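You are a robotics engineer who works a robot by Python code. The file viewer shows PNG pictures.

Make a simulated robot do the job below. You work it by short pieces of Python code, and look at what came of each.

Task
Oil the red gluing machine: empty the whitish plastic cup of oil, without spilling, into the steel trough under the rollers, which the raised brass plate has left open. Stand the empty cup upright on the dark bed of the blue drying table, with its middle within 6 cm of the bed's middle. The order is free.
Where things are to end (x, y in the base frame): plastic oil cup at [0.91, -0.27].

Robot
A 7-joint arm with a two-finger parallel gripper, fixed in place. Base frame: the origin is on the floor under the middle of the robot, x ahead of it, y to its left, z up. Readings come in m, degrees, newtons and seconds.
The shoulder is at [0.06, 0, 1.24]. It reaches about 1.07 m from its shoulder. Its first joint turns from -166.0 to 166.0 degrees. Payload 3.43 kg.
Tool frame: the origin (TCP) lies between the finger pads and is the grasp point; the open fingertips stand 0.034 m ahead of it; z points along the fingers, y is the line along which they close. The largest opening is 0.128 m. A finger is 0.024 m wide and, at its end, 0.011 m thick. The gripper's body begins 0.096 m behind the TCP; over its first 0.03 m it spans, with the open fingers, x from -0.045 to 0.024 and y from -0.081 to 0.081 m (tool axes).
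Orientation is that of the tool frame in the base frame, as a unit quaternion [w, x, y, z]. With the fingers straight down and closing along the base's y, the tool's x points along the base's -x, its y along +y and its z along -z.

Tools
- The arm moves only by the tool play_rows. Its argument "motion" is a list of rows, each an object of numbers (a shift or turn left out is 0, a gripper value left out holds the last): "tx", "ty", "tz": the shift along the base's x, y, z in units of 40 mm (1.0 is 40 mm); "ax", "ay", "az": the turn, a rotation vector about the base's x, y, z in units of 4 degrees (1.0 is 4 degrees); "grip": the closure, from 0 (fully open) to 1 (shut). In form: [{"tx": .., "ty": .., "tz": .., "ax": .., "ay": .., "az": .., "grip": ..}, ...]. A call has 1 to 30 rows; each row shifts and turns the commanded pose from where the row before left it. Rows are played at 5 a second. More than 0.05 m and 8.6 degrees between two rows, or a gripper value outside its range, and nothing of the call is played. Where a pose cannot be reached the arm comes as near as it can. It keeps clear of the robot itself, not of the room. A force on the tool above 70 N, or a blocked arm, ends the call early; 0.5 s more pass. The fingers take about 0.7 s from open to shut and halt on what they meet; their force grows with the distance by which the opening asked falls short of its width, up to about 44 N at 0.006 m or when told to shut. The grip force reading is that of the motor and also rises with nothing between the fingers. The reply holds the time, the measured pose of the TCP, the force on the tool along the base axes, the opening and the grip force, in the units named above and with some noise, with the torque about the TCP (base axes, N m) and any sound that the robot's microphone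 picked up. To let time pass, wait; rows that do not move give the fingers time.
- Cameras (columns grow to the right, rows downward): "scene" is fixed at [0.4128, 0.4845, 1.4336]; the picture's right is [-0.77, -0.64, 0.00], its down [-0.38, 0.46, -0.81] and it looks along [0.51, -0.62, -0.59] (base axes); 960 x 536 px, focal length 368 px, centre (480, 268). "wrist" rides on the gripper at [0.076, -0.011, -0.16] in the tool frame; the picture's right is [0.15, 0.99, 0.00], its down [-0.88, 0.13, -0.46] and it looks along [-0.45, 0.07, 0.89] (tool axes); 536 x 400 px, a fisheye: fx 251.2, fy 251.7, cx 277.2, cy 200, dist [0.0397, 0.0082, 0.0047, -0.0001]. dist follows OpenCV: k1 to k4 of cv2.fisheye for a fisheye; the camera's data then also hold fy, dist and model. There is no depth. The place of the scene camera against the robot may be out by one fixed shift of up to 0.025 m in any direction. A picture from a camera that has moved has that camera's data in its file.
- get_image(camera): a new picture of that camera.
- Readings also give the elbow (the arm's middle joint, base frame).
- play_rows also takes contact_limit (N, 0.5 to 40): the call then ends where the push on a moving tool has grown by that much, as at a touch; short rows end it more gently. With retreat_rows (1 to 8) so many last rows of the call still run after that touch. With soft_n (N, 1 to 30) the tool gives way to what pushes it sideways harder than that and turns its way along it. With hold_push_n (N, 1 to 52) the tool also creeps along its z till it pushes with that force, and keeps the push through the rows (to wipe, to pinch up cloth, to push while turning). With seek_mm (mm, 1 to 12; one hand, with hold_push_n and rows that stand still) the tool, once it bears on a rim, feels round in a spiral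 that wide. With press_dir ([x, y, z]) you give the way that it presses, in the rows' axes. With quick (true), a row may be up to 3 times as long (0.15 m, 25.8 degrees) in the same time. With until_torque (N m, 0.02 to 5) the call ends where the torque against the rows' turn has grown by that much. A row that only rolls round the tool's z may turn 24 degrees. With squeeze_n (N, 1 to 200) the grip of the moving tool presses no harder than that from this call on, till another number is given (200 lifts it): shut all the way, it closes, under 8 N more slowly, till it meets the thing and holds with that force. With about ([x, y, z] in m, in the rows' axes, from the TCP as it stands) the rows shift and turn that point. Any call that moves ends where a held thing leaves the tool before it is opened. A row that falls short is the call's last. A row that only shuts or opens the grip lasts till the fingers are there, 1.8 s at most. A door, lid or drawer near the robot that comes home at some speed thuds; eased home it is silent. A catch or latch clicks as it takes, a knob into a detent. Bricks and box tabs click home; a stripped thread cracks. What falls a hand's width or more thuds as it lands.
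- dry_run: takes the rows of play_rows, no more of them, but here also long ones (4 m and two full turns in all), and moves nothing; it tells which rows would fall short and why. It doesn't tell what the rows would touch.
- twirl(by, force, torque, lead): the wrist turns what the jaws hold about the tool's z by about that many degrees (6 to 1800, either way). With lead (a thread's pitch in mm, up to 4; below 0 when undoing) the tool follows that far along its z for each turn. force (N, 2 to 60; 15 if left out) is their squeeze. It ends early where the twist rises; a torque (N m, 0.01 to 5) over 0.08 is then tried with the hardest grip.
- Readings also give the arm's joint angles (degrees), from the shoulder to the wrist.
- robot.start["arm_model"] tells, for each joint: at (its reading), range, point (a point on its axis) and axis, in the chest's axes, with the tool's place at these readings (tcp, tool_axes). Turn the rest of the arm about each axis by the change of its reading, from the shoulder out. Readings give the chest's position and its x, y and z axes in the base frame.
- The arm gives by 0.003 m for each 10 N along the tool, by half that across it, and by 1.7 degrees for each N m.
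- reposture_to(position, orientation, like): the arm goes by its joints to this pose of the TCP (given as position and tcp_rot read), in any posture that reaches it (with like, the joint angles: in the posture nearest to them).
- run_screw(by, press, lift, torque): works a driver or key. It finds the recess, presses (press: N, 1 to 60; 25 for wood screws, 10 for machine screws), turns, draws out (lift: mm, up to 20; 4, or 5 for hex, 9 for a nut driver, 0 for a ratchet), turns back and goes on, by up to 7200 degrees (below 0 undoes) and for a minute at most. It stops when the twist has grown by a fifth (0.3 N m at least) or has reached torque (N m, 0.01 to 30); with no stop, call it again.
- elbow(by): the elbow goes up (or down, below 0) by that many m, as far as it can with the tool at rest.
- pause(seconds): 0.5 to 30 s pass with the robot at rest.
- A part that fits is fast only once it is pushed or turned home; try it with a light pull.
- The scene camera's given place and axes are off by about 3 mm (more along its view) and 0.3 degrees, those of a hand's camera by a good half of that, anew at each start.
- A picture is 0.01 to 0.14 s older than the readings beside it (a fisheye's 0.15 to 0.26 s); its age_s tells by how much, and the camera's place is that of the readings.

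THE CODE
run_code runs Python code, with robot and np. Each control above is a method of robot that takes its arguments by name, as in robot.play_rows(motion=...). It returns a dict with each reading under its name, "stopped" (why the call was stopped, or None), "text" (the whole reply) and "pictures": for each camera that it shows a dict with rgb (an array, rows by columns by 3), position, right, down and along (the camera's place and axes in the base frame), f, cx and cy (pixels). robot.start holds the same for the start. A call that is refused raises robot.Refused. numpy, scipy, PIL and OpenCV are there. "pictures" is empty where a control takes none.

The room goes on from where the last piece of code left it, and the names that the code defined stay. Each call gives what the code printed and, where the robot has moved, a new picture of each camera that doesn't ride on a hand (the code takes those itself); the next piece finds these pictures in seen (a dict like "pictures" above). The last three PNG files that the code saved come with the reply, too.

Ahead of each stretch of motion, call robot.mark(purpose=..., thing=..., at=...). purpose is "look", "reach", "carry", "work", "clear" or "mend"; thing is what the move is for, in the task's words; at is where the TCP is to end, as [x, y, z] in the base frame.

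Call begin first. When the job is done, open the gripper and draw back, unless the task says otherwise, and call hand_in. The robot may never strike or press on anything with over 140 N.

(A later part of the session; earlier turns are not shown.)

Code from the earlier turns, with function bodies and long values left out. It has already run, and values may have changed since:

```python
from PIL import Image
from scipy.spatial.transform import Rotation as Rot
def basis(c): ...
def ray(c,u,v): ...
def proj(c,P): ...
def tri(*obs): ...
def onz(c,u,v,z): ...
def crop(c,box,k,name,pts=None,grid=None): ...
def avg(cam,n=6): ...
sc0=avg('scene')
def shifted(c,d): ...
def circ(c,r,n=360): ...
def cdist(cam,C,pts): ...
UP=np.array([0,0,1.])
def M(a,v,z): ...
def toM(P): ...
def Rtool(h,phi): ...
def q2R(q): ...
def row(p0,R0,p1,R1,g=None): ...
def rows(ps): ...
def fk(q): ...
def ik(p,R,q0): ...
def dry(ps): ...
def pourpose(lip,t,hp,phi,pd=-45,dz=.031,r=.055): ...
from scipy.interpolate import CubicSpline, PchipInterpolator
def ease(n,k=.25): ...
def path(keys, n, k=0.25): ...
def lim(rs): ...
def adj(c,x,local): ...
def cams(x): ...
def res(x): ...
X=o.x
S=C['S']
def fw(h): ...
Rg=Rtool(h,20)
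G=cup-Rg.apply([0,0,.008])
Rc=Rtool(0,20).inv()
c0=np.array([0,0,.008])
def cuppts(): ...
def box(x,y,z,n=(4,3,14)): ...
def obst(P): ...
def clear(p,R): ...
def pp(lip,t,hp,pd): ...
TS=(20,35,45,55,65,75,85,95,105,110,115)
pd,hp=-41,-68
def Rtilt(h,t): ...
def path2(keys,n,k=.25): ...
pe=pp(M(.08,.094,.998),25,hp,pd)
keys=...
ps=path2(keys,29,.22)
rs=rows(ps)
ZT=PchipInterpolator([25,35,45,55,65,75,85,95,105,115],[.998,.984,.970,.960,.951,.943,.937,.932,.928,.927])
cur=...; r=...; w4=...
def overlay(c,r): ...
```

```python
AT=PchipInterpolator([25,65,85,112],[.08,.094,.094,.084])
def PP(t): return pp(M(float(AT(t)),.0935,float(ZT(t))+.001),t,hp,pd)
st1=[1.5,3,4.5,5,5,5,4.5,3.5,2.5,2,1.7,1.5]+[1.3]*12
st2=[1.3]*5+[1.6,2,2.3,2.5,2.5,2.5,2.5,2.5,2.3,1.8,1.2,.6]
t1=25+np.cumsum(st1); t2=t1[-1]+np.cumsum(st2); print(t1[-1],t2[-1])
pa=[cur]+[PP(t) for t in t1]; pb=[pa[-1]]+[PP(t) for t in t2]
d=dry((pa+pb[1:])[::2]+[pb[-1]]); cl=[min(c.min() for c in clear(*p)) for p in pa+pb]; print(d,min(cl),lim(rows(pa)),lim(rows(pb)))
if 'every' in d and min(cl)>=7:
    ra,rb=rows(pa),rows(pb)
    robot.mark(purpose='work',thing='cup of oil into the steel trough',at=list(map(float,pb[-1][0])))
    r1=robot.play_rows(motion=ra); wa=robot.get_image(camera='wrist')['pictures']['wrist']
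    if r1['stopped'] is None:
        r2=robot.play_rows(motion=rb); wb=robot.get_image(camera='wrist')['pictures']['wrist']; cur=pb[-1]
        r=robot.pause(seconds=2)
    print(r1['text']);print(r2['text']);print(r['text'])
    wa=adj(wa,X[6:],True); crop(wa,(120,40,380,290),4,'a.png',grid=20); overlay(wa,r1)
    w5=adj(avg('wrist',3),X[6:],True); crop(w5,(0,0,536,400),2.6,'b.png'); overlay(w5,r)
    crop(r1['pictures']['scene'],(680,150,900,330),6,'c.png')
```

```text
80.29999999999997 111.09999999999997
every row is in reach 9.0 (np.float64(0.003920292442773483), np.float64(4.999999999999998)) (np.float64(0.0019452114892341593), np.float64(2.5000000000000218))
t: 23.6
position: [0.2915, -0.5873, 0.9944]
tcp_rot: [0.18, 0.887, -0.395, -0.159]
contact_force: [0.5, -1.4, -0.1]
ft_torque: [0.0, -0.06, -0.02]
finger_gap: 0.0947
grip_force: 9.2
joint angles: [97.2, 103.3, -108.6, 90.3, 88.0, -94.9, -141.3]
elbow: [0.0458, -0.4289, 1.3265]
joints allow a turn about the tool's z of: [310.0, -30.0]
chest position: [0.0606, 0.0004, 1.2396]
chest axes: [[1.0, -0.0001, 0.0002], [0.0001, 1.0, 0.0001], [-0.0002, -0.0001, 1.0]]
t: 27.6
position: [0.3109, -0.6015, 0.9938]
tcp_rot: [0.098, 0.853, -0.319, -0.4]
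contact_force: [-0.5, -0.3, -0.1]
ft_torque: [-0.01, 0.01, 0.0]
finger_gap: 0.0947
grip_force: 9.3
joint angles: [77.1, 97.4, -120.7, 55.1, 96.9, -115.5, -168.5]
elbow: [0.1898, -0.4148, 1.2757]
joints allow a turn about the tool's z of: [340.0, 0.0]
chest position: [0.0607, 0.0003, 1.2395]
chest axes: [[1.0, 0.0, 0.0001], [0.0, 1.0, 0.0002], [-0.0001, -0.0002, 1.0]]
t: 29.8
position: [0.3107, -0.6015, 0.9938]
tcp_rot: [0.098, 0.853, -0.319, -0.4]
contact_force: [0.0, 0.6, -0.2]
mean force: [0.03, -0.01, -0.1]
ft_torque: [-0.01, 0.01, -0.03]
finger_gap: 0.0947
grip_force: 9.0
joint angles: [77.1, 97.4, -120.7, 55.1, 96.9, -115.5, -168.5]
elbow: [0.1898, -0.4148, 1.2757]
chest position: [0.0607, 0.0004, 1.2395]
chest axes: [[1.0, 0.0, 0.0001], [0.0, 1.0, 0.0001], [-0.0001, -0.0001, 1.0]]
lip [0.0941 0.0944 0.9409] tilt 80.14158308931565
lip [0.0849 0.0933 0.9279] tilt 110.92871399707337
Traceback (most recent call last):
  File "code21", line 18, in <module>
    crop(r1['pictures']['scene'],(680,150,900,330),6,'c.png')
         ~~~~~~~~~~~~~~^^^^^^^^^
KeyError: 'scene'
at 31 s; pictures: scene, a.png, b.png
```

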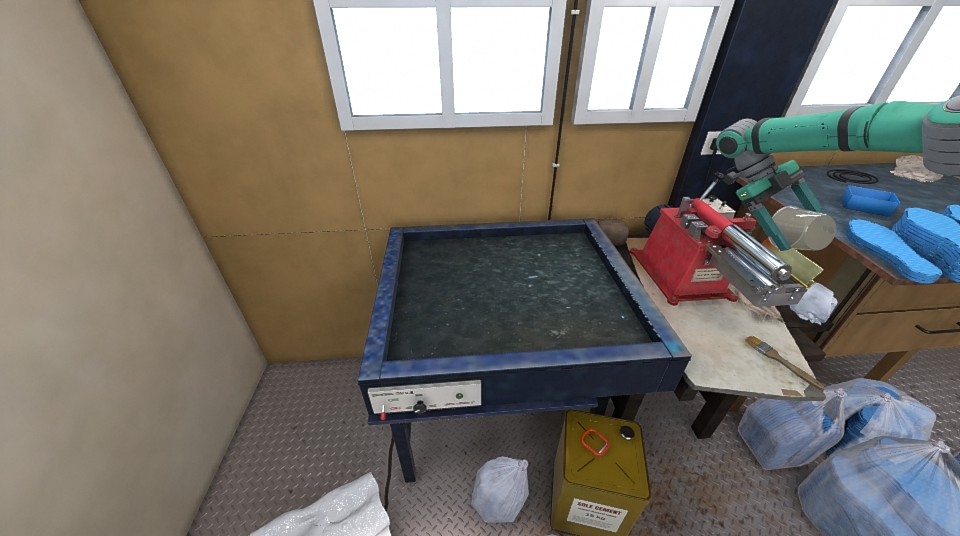

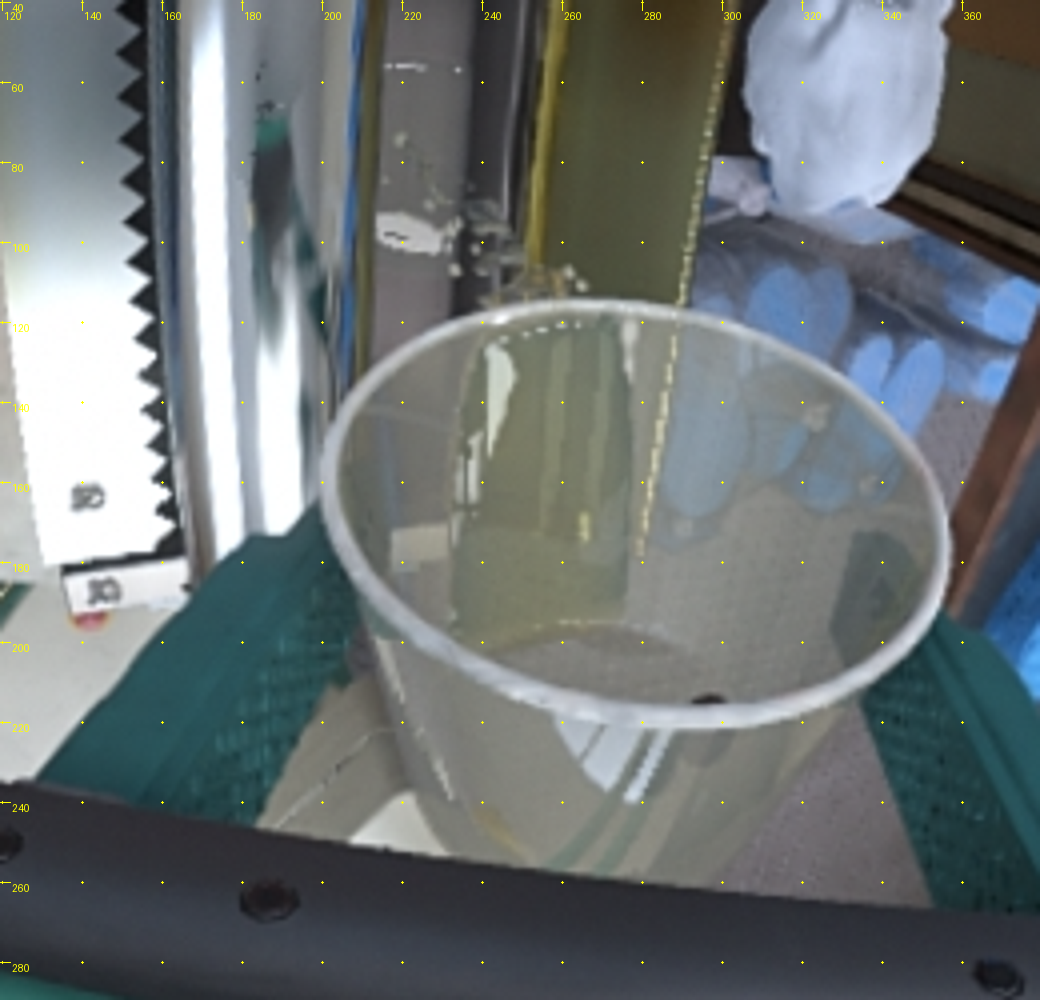

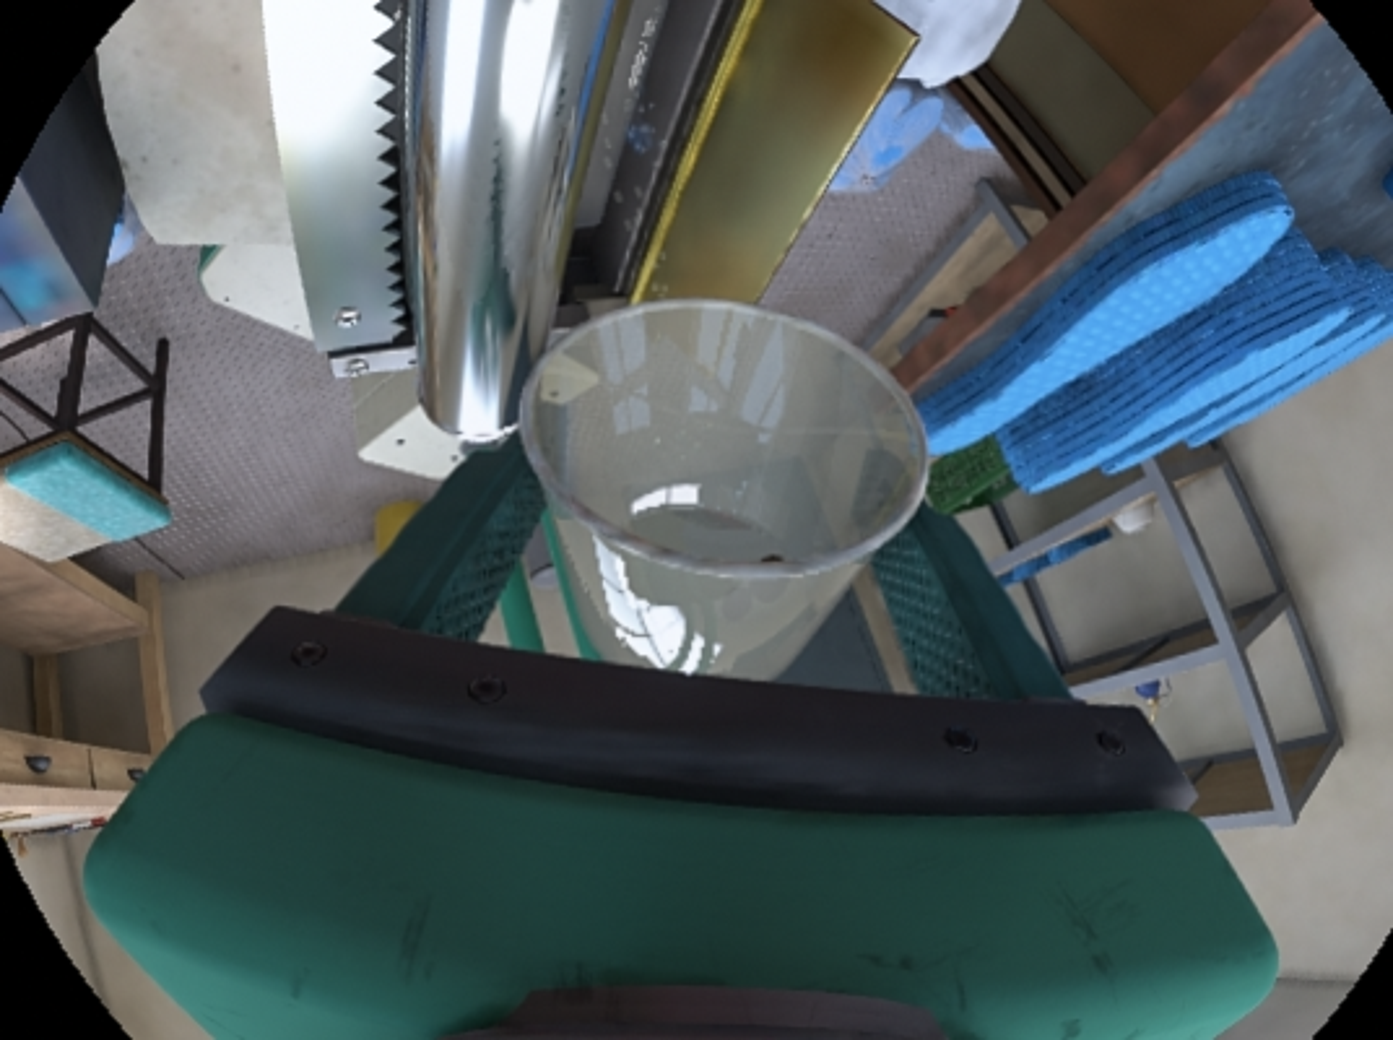

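```python
r=robot.pause(seconds=1.5); print(r['t'])
w6=adj(avg('wrist',4),X[6:],True)
crop(w6,(170,0,370,240),5,'a.png'); crop(w5,(170,0,370,240),5,'b.png'); crop(wb,(170,0,370,240),5,'c.png')
```

```text
34.9
at 35 s; pictures: scene, a.png, b.png, c.png
```

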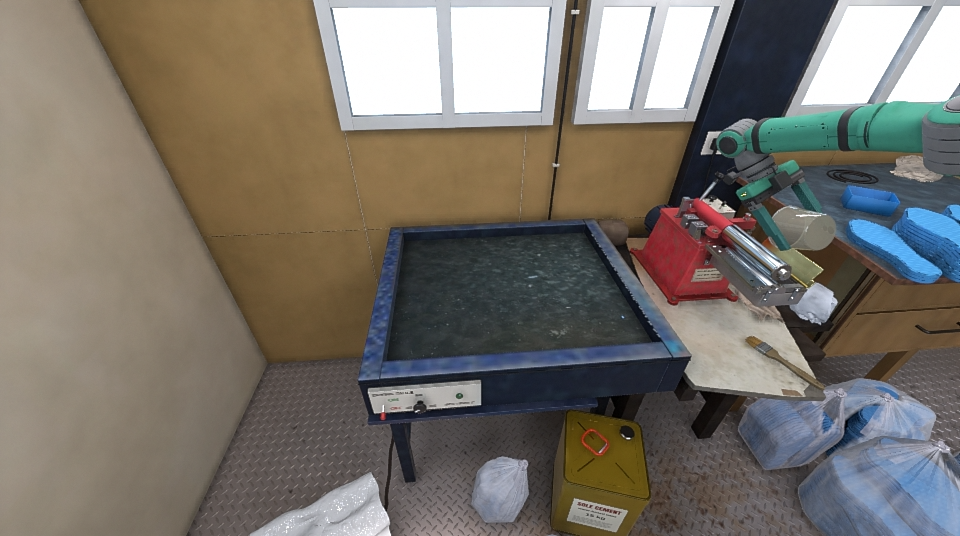

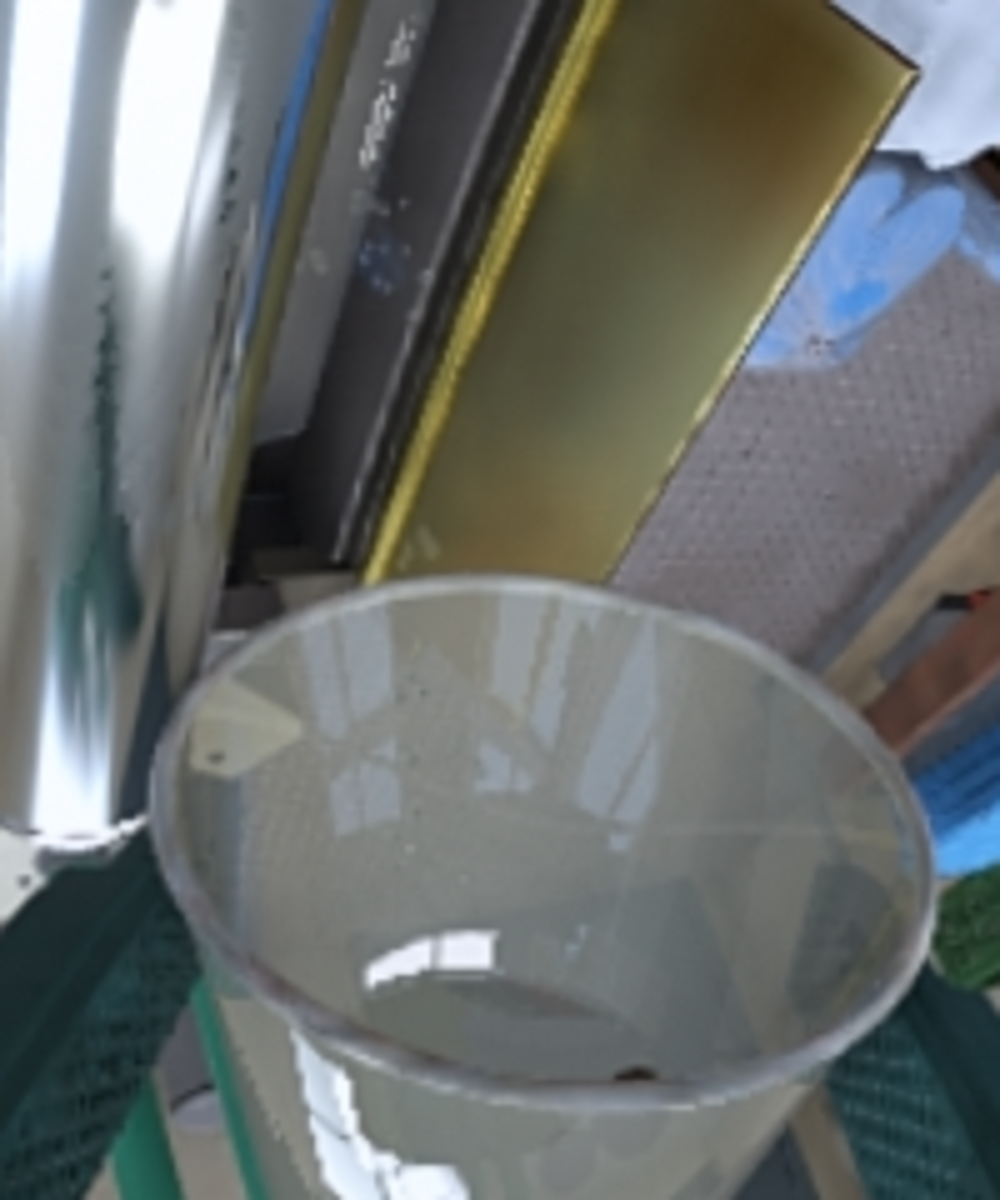

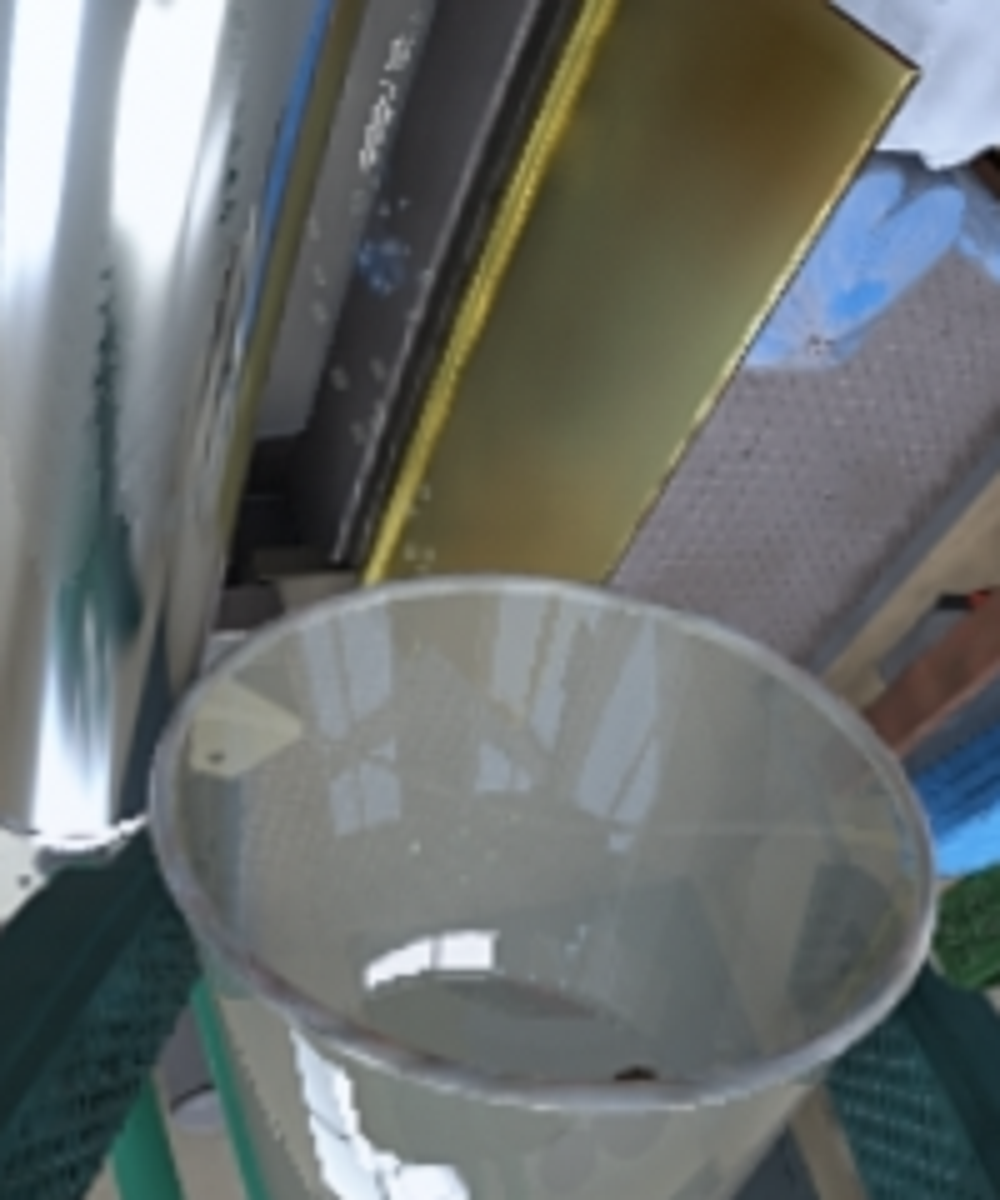

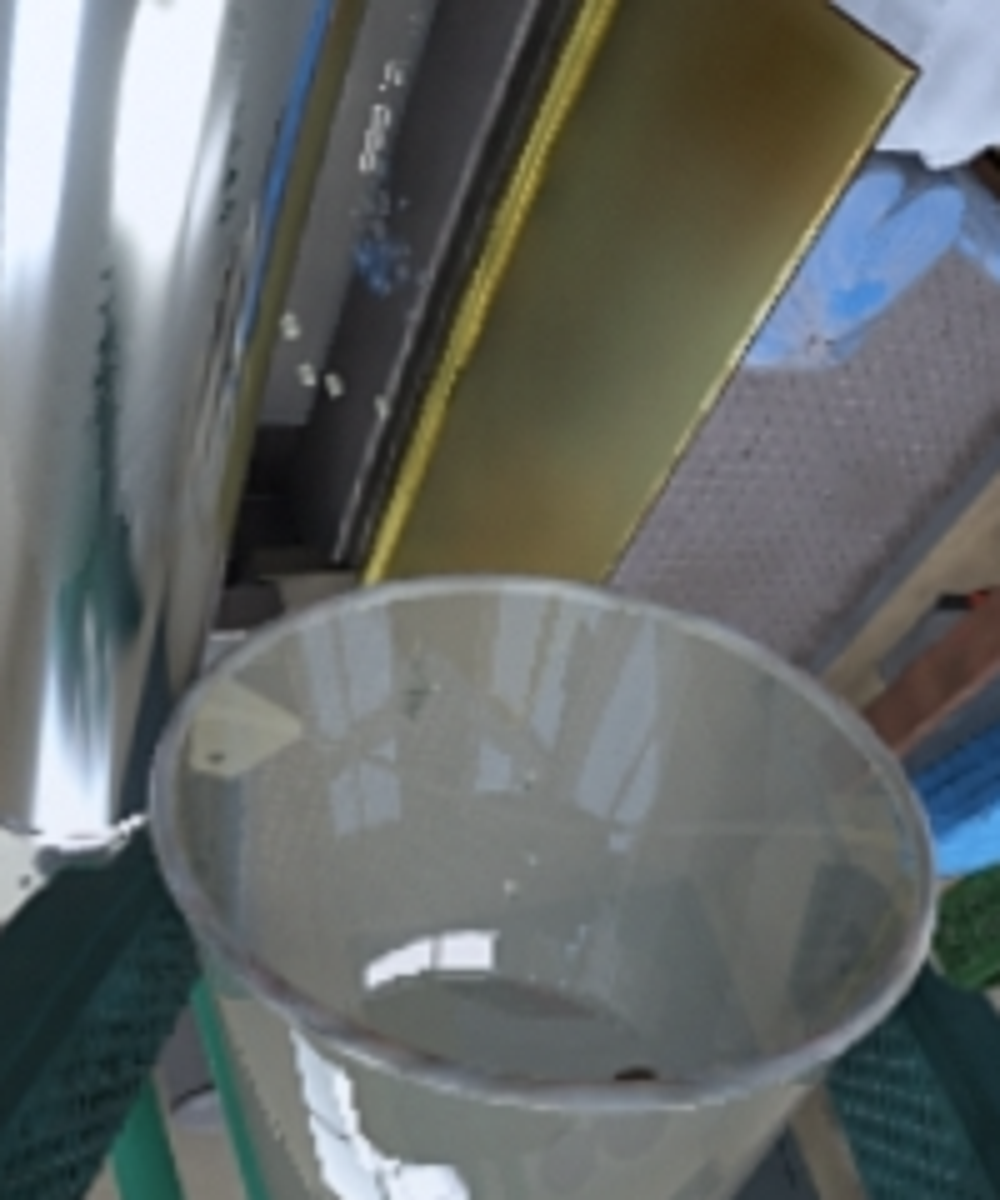

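```python
r=robot.pause(seconds=3); print(r['t'])
ims=[robot.get_image(camera='wrist')['pictures']['wrist']['rgb'][0:200,200:290] for i in range(4)]
Image.fromarray(np.hstack(ims)).resize((1440,800),Image.BICUBIC).save('a.png')
cs=[onz(S,*uv,.738) for uv in ((357.7,379.5),(690.7,355.4),(594,219.3),(390,227))]; print(np.mean(cs,0))
hF=-30; RF=Rtool(hF,20); F=np.array([.91,-.27,.70+.05])-RF.apply(c0)
keys=[[*cur[0],hp,111.1],[*(PP(75)[0]+.008*UP),hp,75],[*M(.04,.08,1.03),hp,40],[*M(.07,-.06,1.04),-60,8],[*M(.14,-.27,.98),-47,0],[*(F+[-.04,-.02,.10]),-33,0],[*(F+.03*UP),hF,0]]
ps=path2(keys,40,.17); ps[0]=cur
print(lim(rows(ps)),dry(ps[:31]),dry(ps[::2]+[(F,RF),(F-RF.apply([0,0,.1])+.04*UP,RF)]),[float(min(c.min() for c in clear(*p))) for p in ps])
```

```text
38.4
[ 0.9051 -0.2661  0.738 ]
(np.float64(0.0357080336297221), np.float64(7.787776606009083)) every row is in reach every row is in reach [10.0, 11.0, 11.0, 11.0, 11.0, 12.0, 13.0, 15.0, 17.0, 20.0, 26.0, 29.0, 32.0, 34.0, 35.0, 36.0, 41.0, 53.0, 68.0, 85.0, 86.0, 95.0, 107.0, 118.0, 137.0, 161.0, 187.0, 212.0, 239.0, 263.0, 282.0, 304.0, 326.0, 347.0, 366.0, 381.0, 392.0, 400.0, 406.0, 409.0, 411.0]
at 38 s; pictures: scene, a.png
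```

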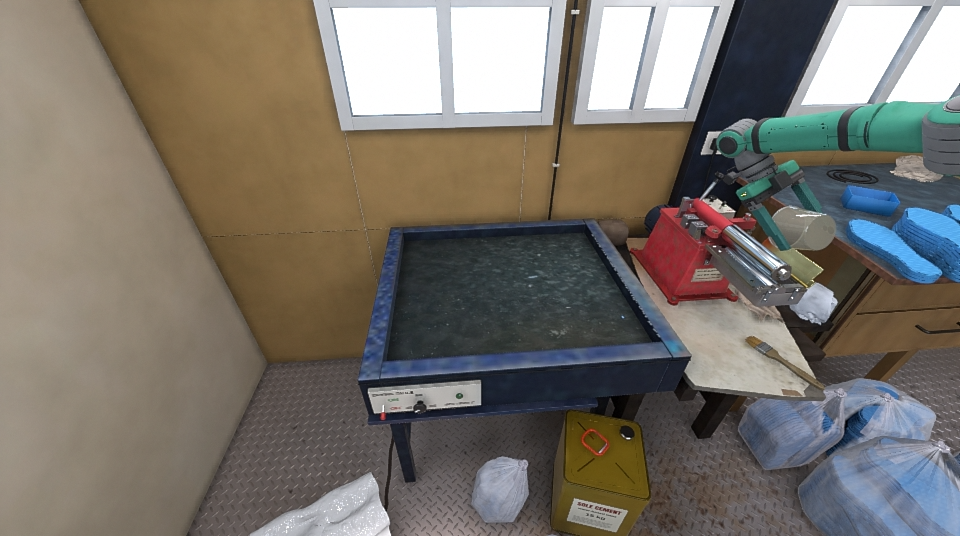

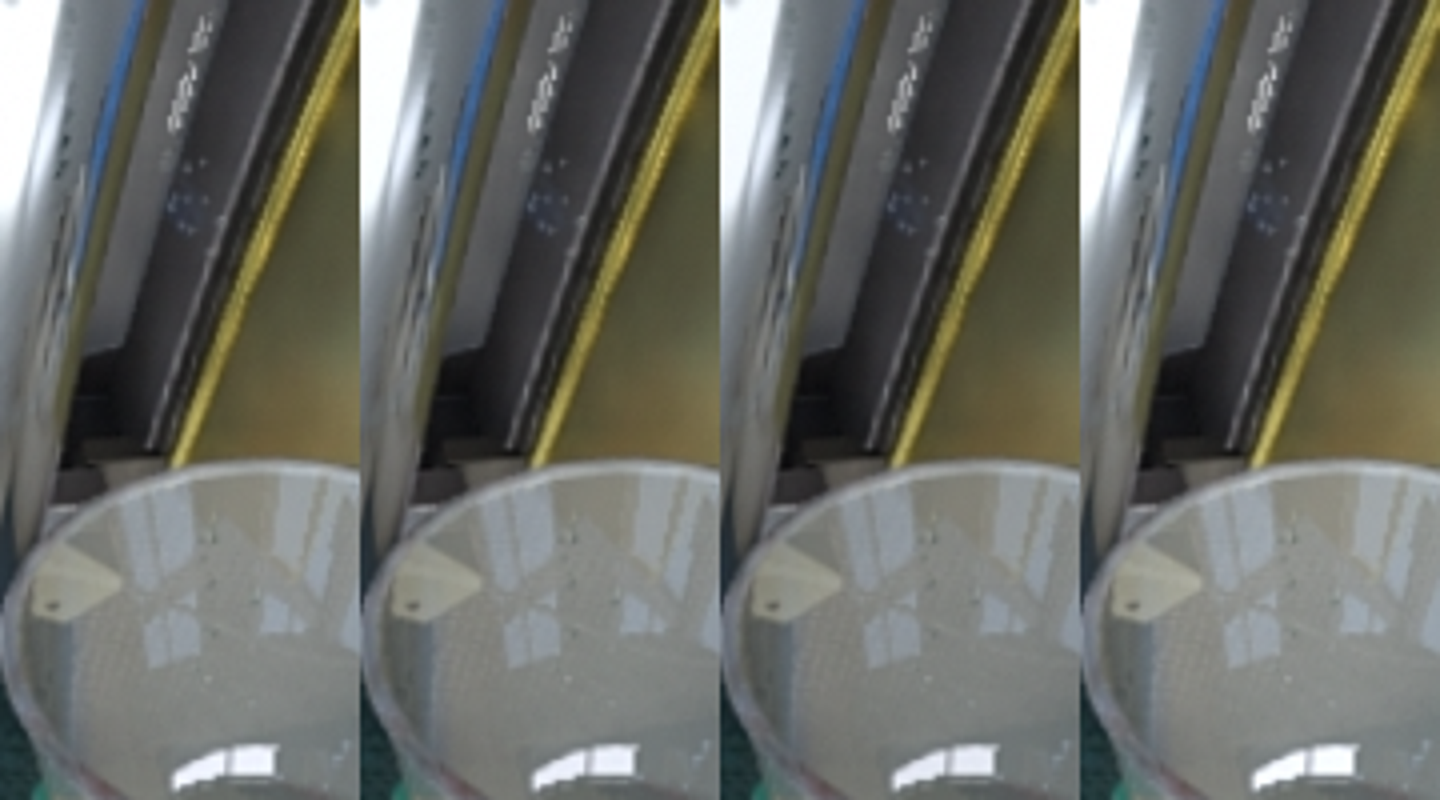

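```python
k1=[[*cur[0],hp,111.1],[*(PP(75)[0]+.008*UP),hp,75],[*M(.04,.07,1.03),hp,40]]
k2=[k1[-1],[*M(.07,-.06,1.04),-60,10],[*M(.14,-.27,.98),-47,0],[*(F+[-.04,-.02,.10]),-33,0],[*(F+.025*UP),hF,0]]
pa=path2(k1,14,.25); pa[0]=cur; pb=path2(k2,29,.2); pb[0]=pa[-1]
d=dry((pa+pb[1:])[::2]+[(F,RF)]); cl=min(min(c.min() for c in clear(*p)) for p in pa+pb); print(d,cl,lim(rows(pa)),lim(rows(pb)))
if 'every' in d and cl>=9:
    ra,rb=rows(pa),rows(pb)
    robot.mark(purpose='carry',thing='empty plastic oil cup',at=list(map(float,F)))
    r1=robot.play_rows(motion=ra); wa=robot.get_image(camera='wrist')['pictures']['wrist']; print(r1['stopped'],r1['position'],pa[-1][0])
    if r1['stopped'] is None:
        r=robot.play_rows(motion=rb); cur=pb[-1]; print(r['text'],cur[0])
    crop(wa,(100,0,400,290),4,'a.png')
    w7=adj(avg('wrist'),X[6:],True); crop(w7,(0,0,536,400),2.6,'b.png',grid=50)
    sc3=avg('scene'); crop(sc3,(420,200,660,360),6,'c.png',grid=20)
```

```text
every row is in reach 10.0 (np.float64(0.007326558817298155), np.float64(6.185858042197385)) (np.float64(0.033250137800067914), np.float64(6.31231893978))
None [0.2971, -0.5604, 1.0302] [ 0.2978 -0.5598  1.03  ]
t: 48.0
position: [0.9045, -0.2644, 0.7769]
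tcp_rot: [0.15, 0.791, -0.212, 0.555]
contact_force: [0.5, -0.4, -0.5]
ft_torque: [0.02, 0.0, 0.01]
finger_gap: 0.0947
grip_force: 9.2
joint angles: [43.1, 65.5, -108.1, 58.1, -10.2, -48.1, -70.7]
elbow: [0.372, -0.2385, 1.0471]
joints allow a turn about the tool's z of: [360.0, -130.0]
chest position: [0.0607, 0.0005, 1.2395]
chest axes: [[1.0, 0.0, 0.0], [0.0, 1.0, 0.0], [0.0, 0.0, 1.0]] [ 0.9035 -0.2662  0.7777]
at 48 s; pictures: scene, a.png, b.png, c.png
```

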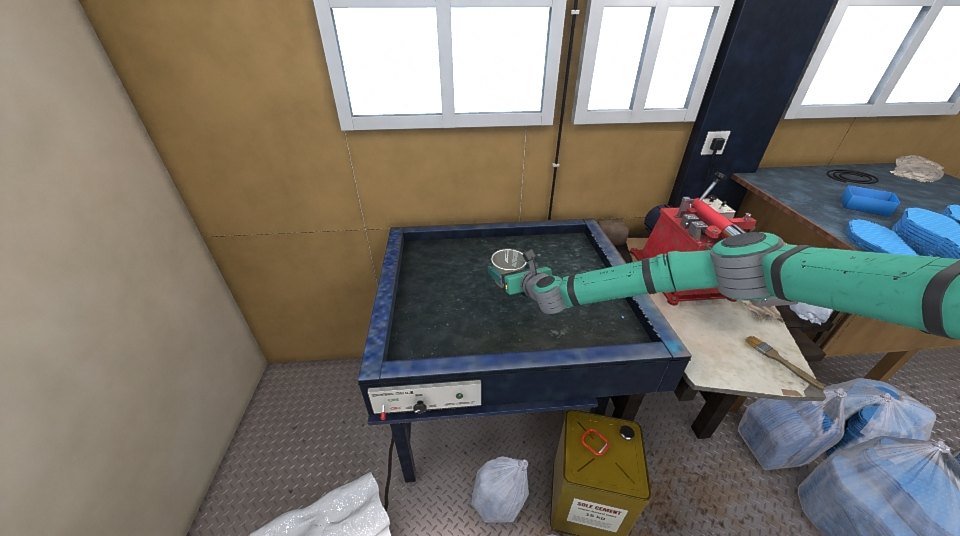

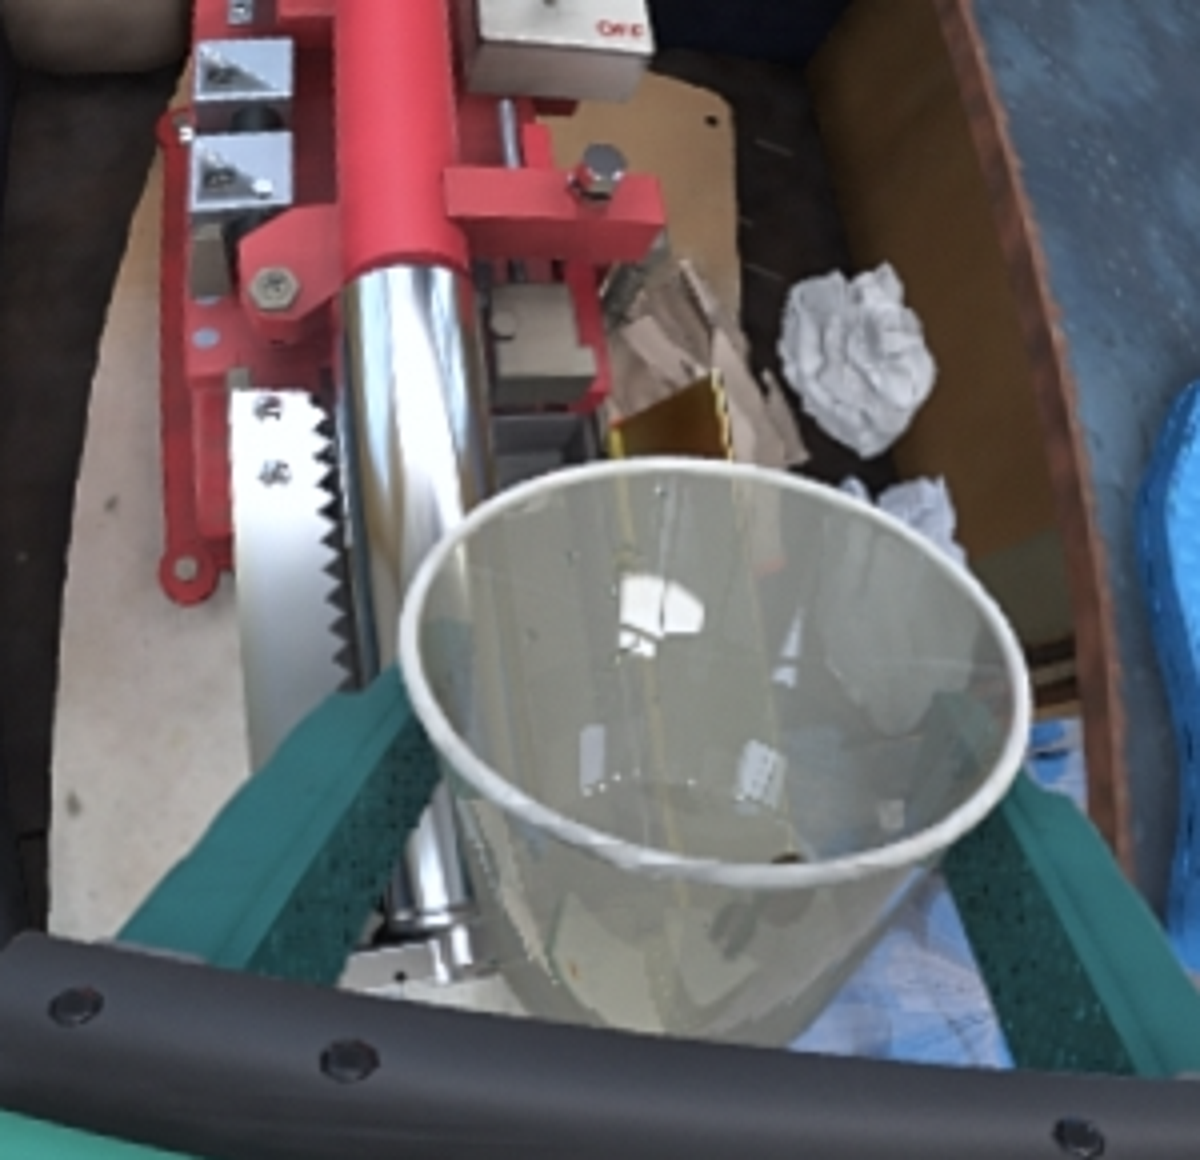

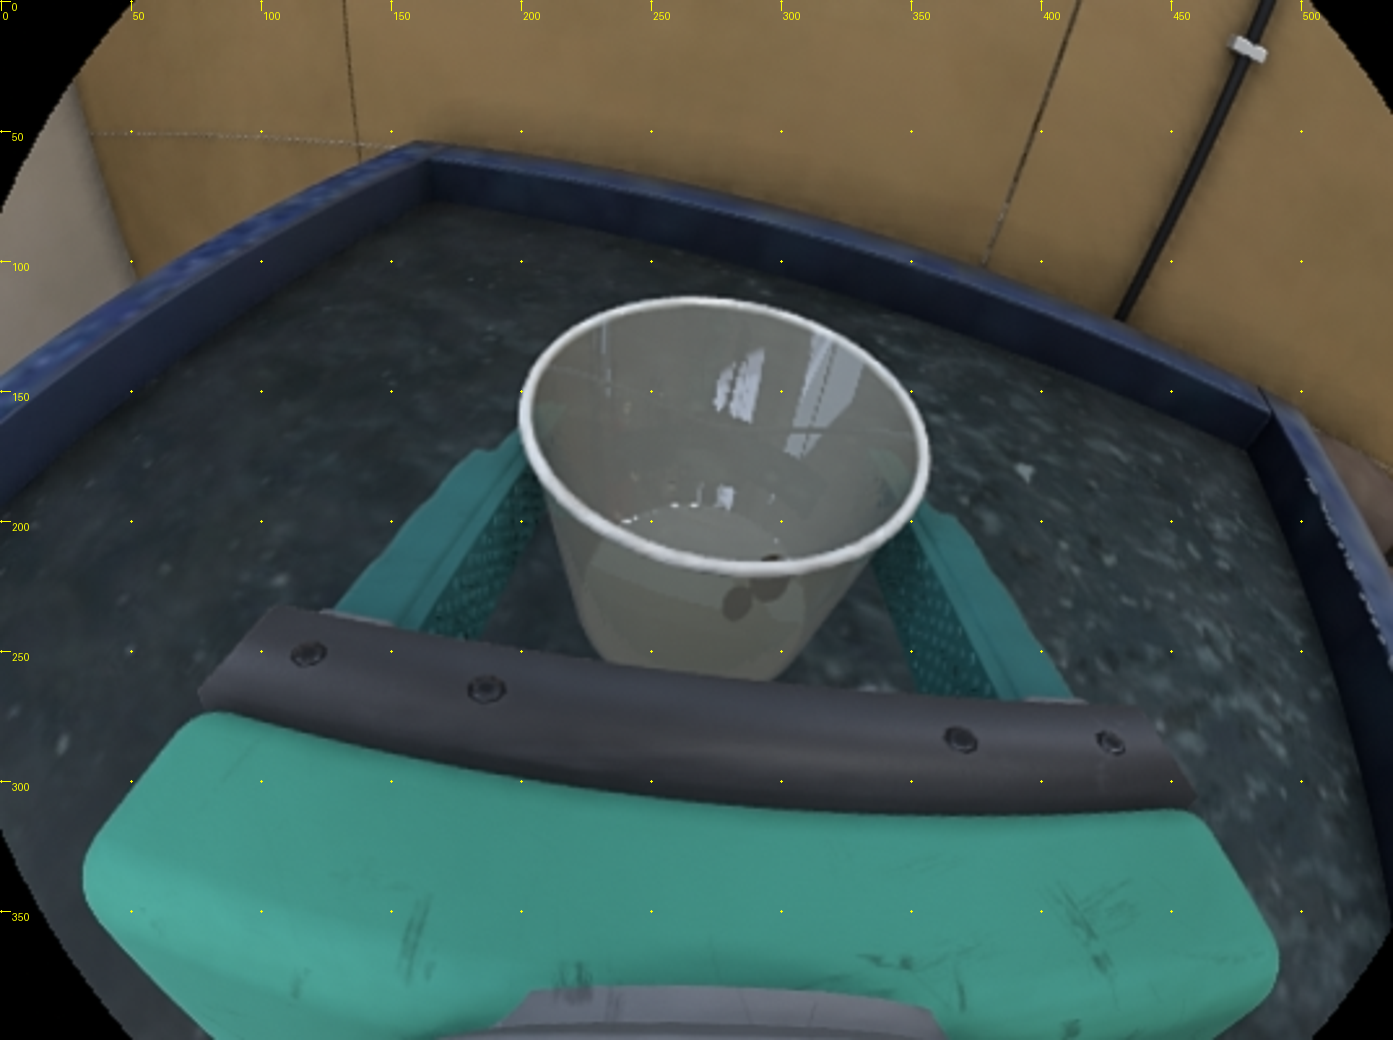

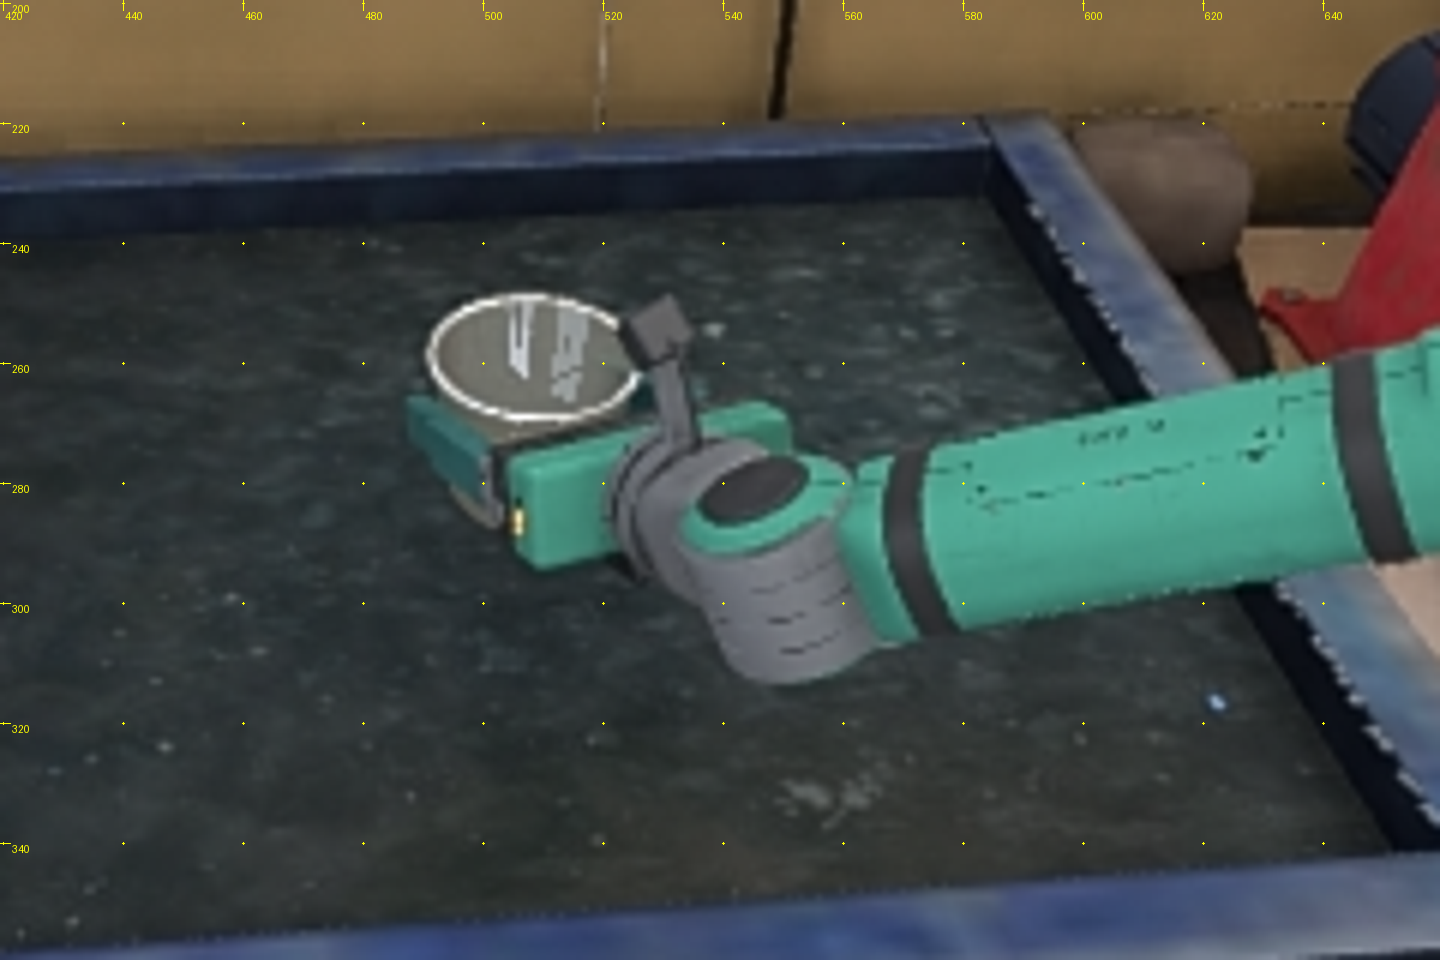

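```python
a=tri((S,538.4,254.4),(w7,393.5,181)); b=tri((S,447,323.8),(w7,23.7,285.7)); print(a,b)
zb=np.median([a[0][2],b[0][2],.7027]); gap=r['position'][2]-.0528-zb; print(zb,gap)
if .015<gap<.035:
    st=[(gap-.006)/4]*4+[.0015]*8
    r=robot.play_rows(motion=[dict(tz=-float(x)/.04) for x in st],contact_limit=2.5); print(r['text'])
    w8=adj(avg('wrist'),X[6:],True); crop(w8,(150,90,410,290),5,'a.png',grid=20)
```

```text
(array([ 0.9486, -0.5215,  0.6731]), [0.0008, 0.0008]) (array([ 0.9381, -0.0285,  0.7028]), [0.002, 0.002])
0.7027 0.021400000000000086
t: 51.1
position: [0.9044, -0.2647, 0.7557]
tcp_rot: [0.149, 0.79, -0.212, 0.555]
contact_force: [0.1, 1.0, 0.3]
ft_torque: [0.01, 0.0, -0.06]
finger_gap: 0.0947
grip_force: 9.5
joint angles: [41.4, 63.6, -107.9, 53.9, -12.4, -46.2, -68.6]
elbow: [0.3761, -0.2228, 1.0363]
joints allow a turn about the tool's z of: [360.0, -130.0]
chest position: [0.0607, 0.0005, 1.2395]
chest axes: [[1.0, 0.0, 0.0001], [0.0, 1.0, 0.0], [-0.0001, 0.0, 1.0]]
stopped in row 11: the force on the tool changed by as much as was asked; the commanded pose now lies on the row's line, as far along as the tool got
at 51 s; pictures: scene, a.png
```

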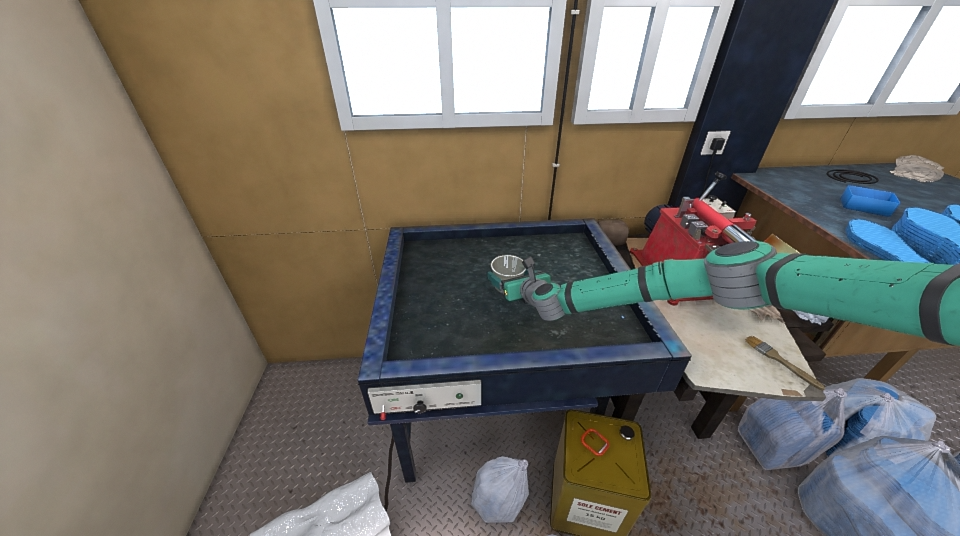

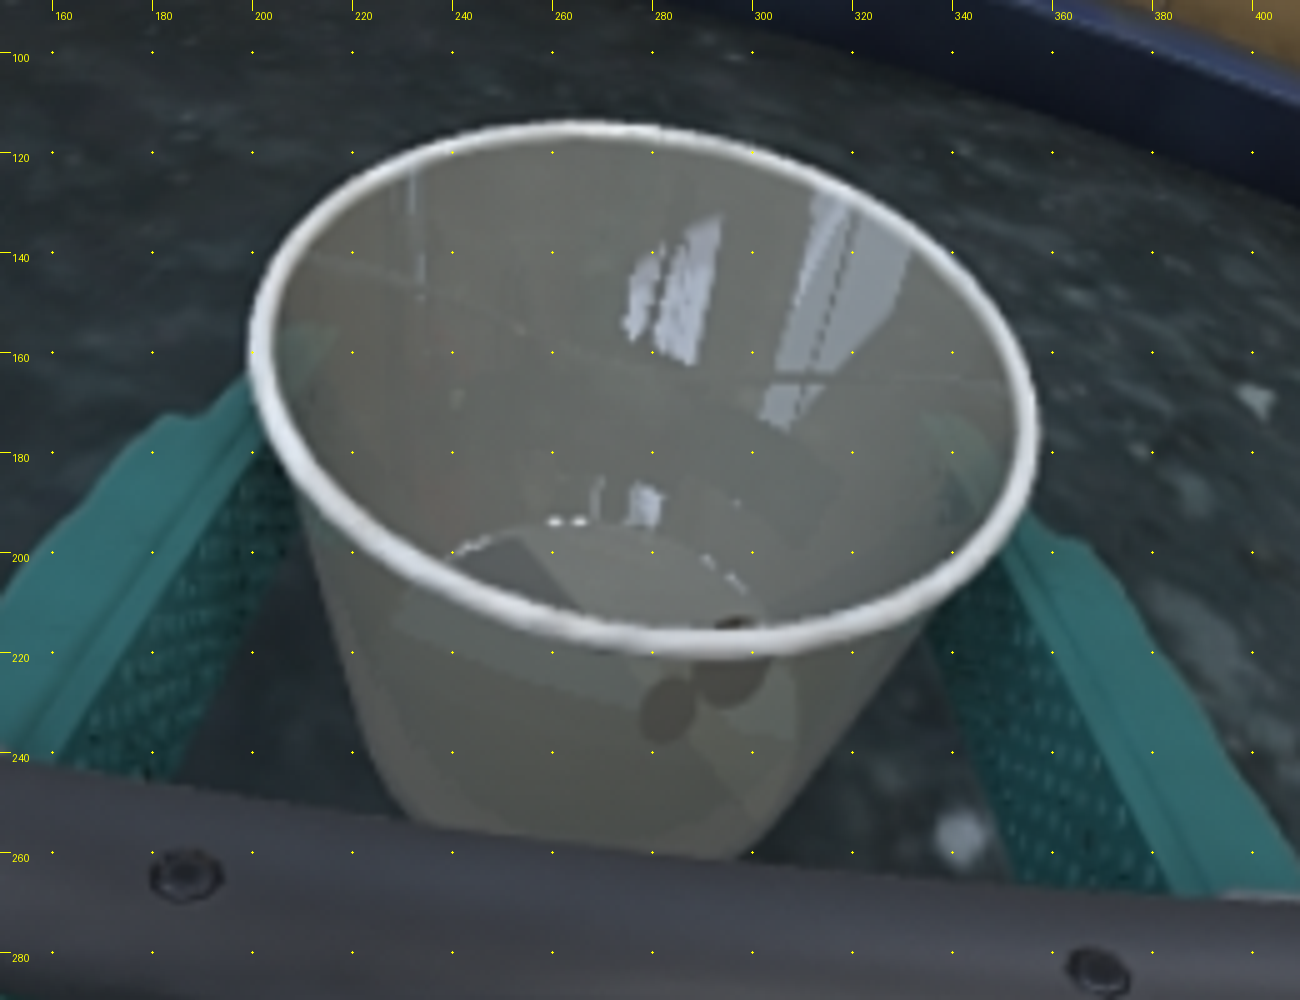

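```python
Pn=np.array(r['position']); E=Pn-.12*fw(hF)+.15*UP
ps=path([[*Pn,hF,20],[*(Pn-.06*fw(hF)+.045*UP),hF,20],[*E,hF,20]],11,.3); d=dry(ps); print(d)
if 'every' in d:
    robot.mark(purpose='clear',thing='empty plastic oil cup',at=list(map(float,E)))
    r=robot.play_rows(motion=[dict(grip=0.0)]+rows(ps)); print(r['text'])
    w9=adj(avg('wrist'),X[6:],True); sc4=adj(avg('scene'),X[:6],False)
    Z=np.r_[circ([.91,-.27,.785],.0527,20),circ([.91,-.27,.703],.042,20)]
    crop(w9,(0,0,536,400),2.6,'a.png',pts=proj(w9,Z)); crop(sc4,(440,220,600,320),8,'b.png',pts=proj(sc4,Z))
    Image.fromarray(np.hstack([c['rgb'][160:420,620:850] for c in(sc0,sc4)]).astype(np.uint8)).resize((1610,910),Image.BICUBIC).save('c.png')
```

```text
every row is in reach
t: 54.3
position: [0.7992, -0.2059, 0.9071]
tcp_rot: [0.149, 0.791, -0.213, 0.554]
contact_force: [0.6, 0.7, -0.1]
ft_torque: [-0.02, 0.03, -0.04]
finger_gap: 0.1278
grip_force: 0.2
joint angles: [58.0, 73.0, -108.1, 98.9, -3.4, -72.5, -80.6]
elbow: [0.3124, -0.3298, 1.0977]
joints allow a turn about the tool's z of: [330.0, -130.0]
chest position: [0.0607, 0.0004, 1.2395]
chest axes: [[1.0, 0.0, 0.0], [0.0, 1.0, 0.0001], [0.0, -0.0001, 1.0]]
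at 54 s; pictures: scene, a.png, b.png, c.png
```

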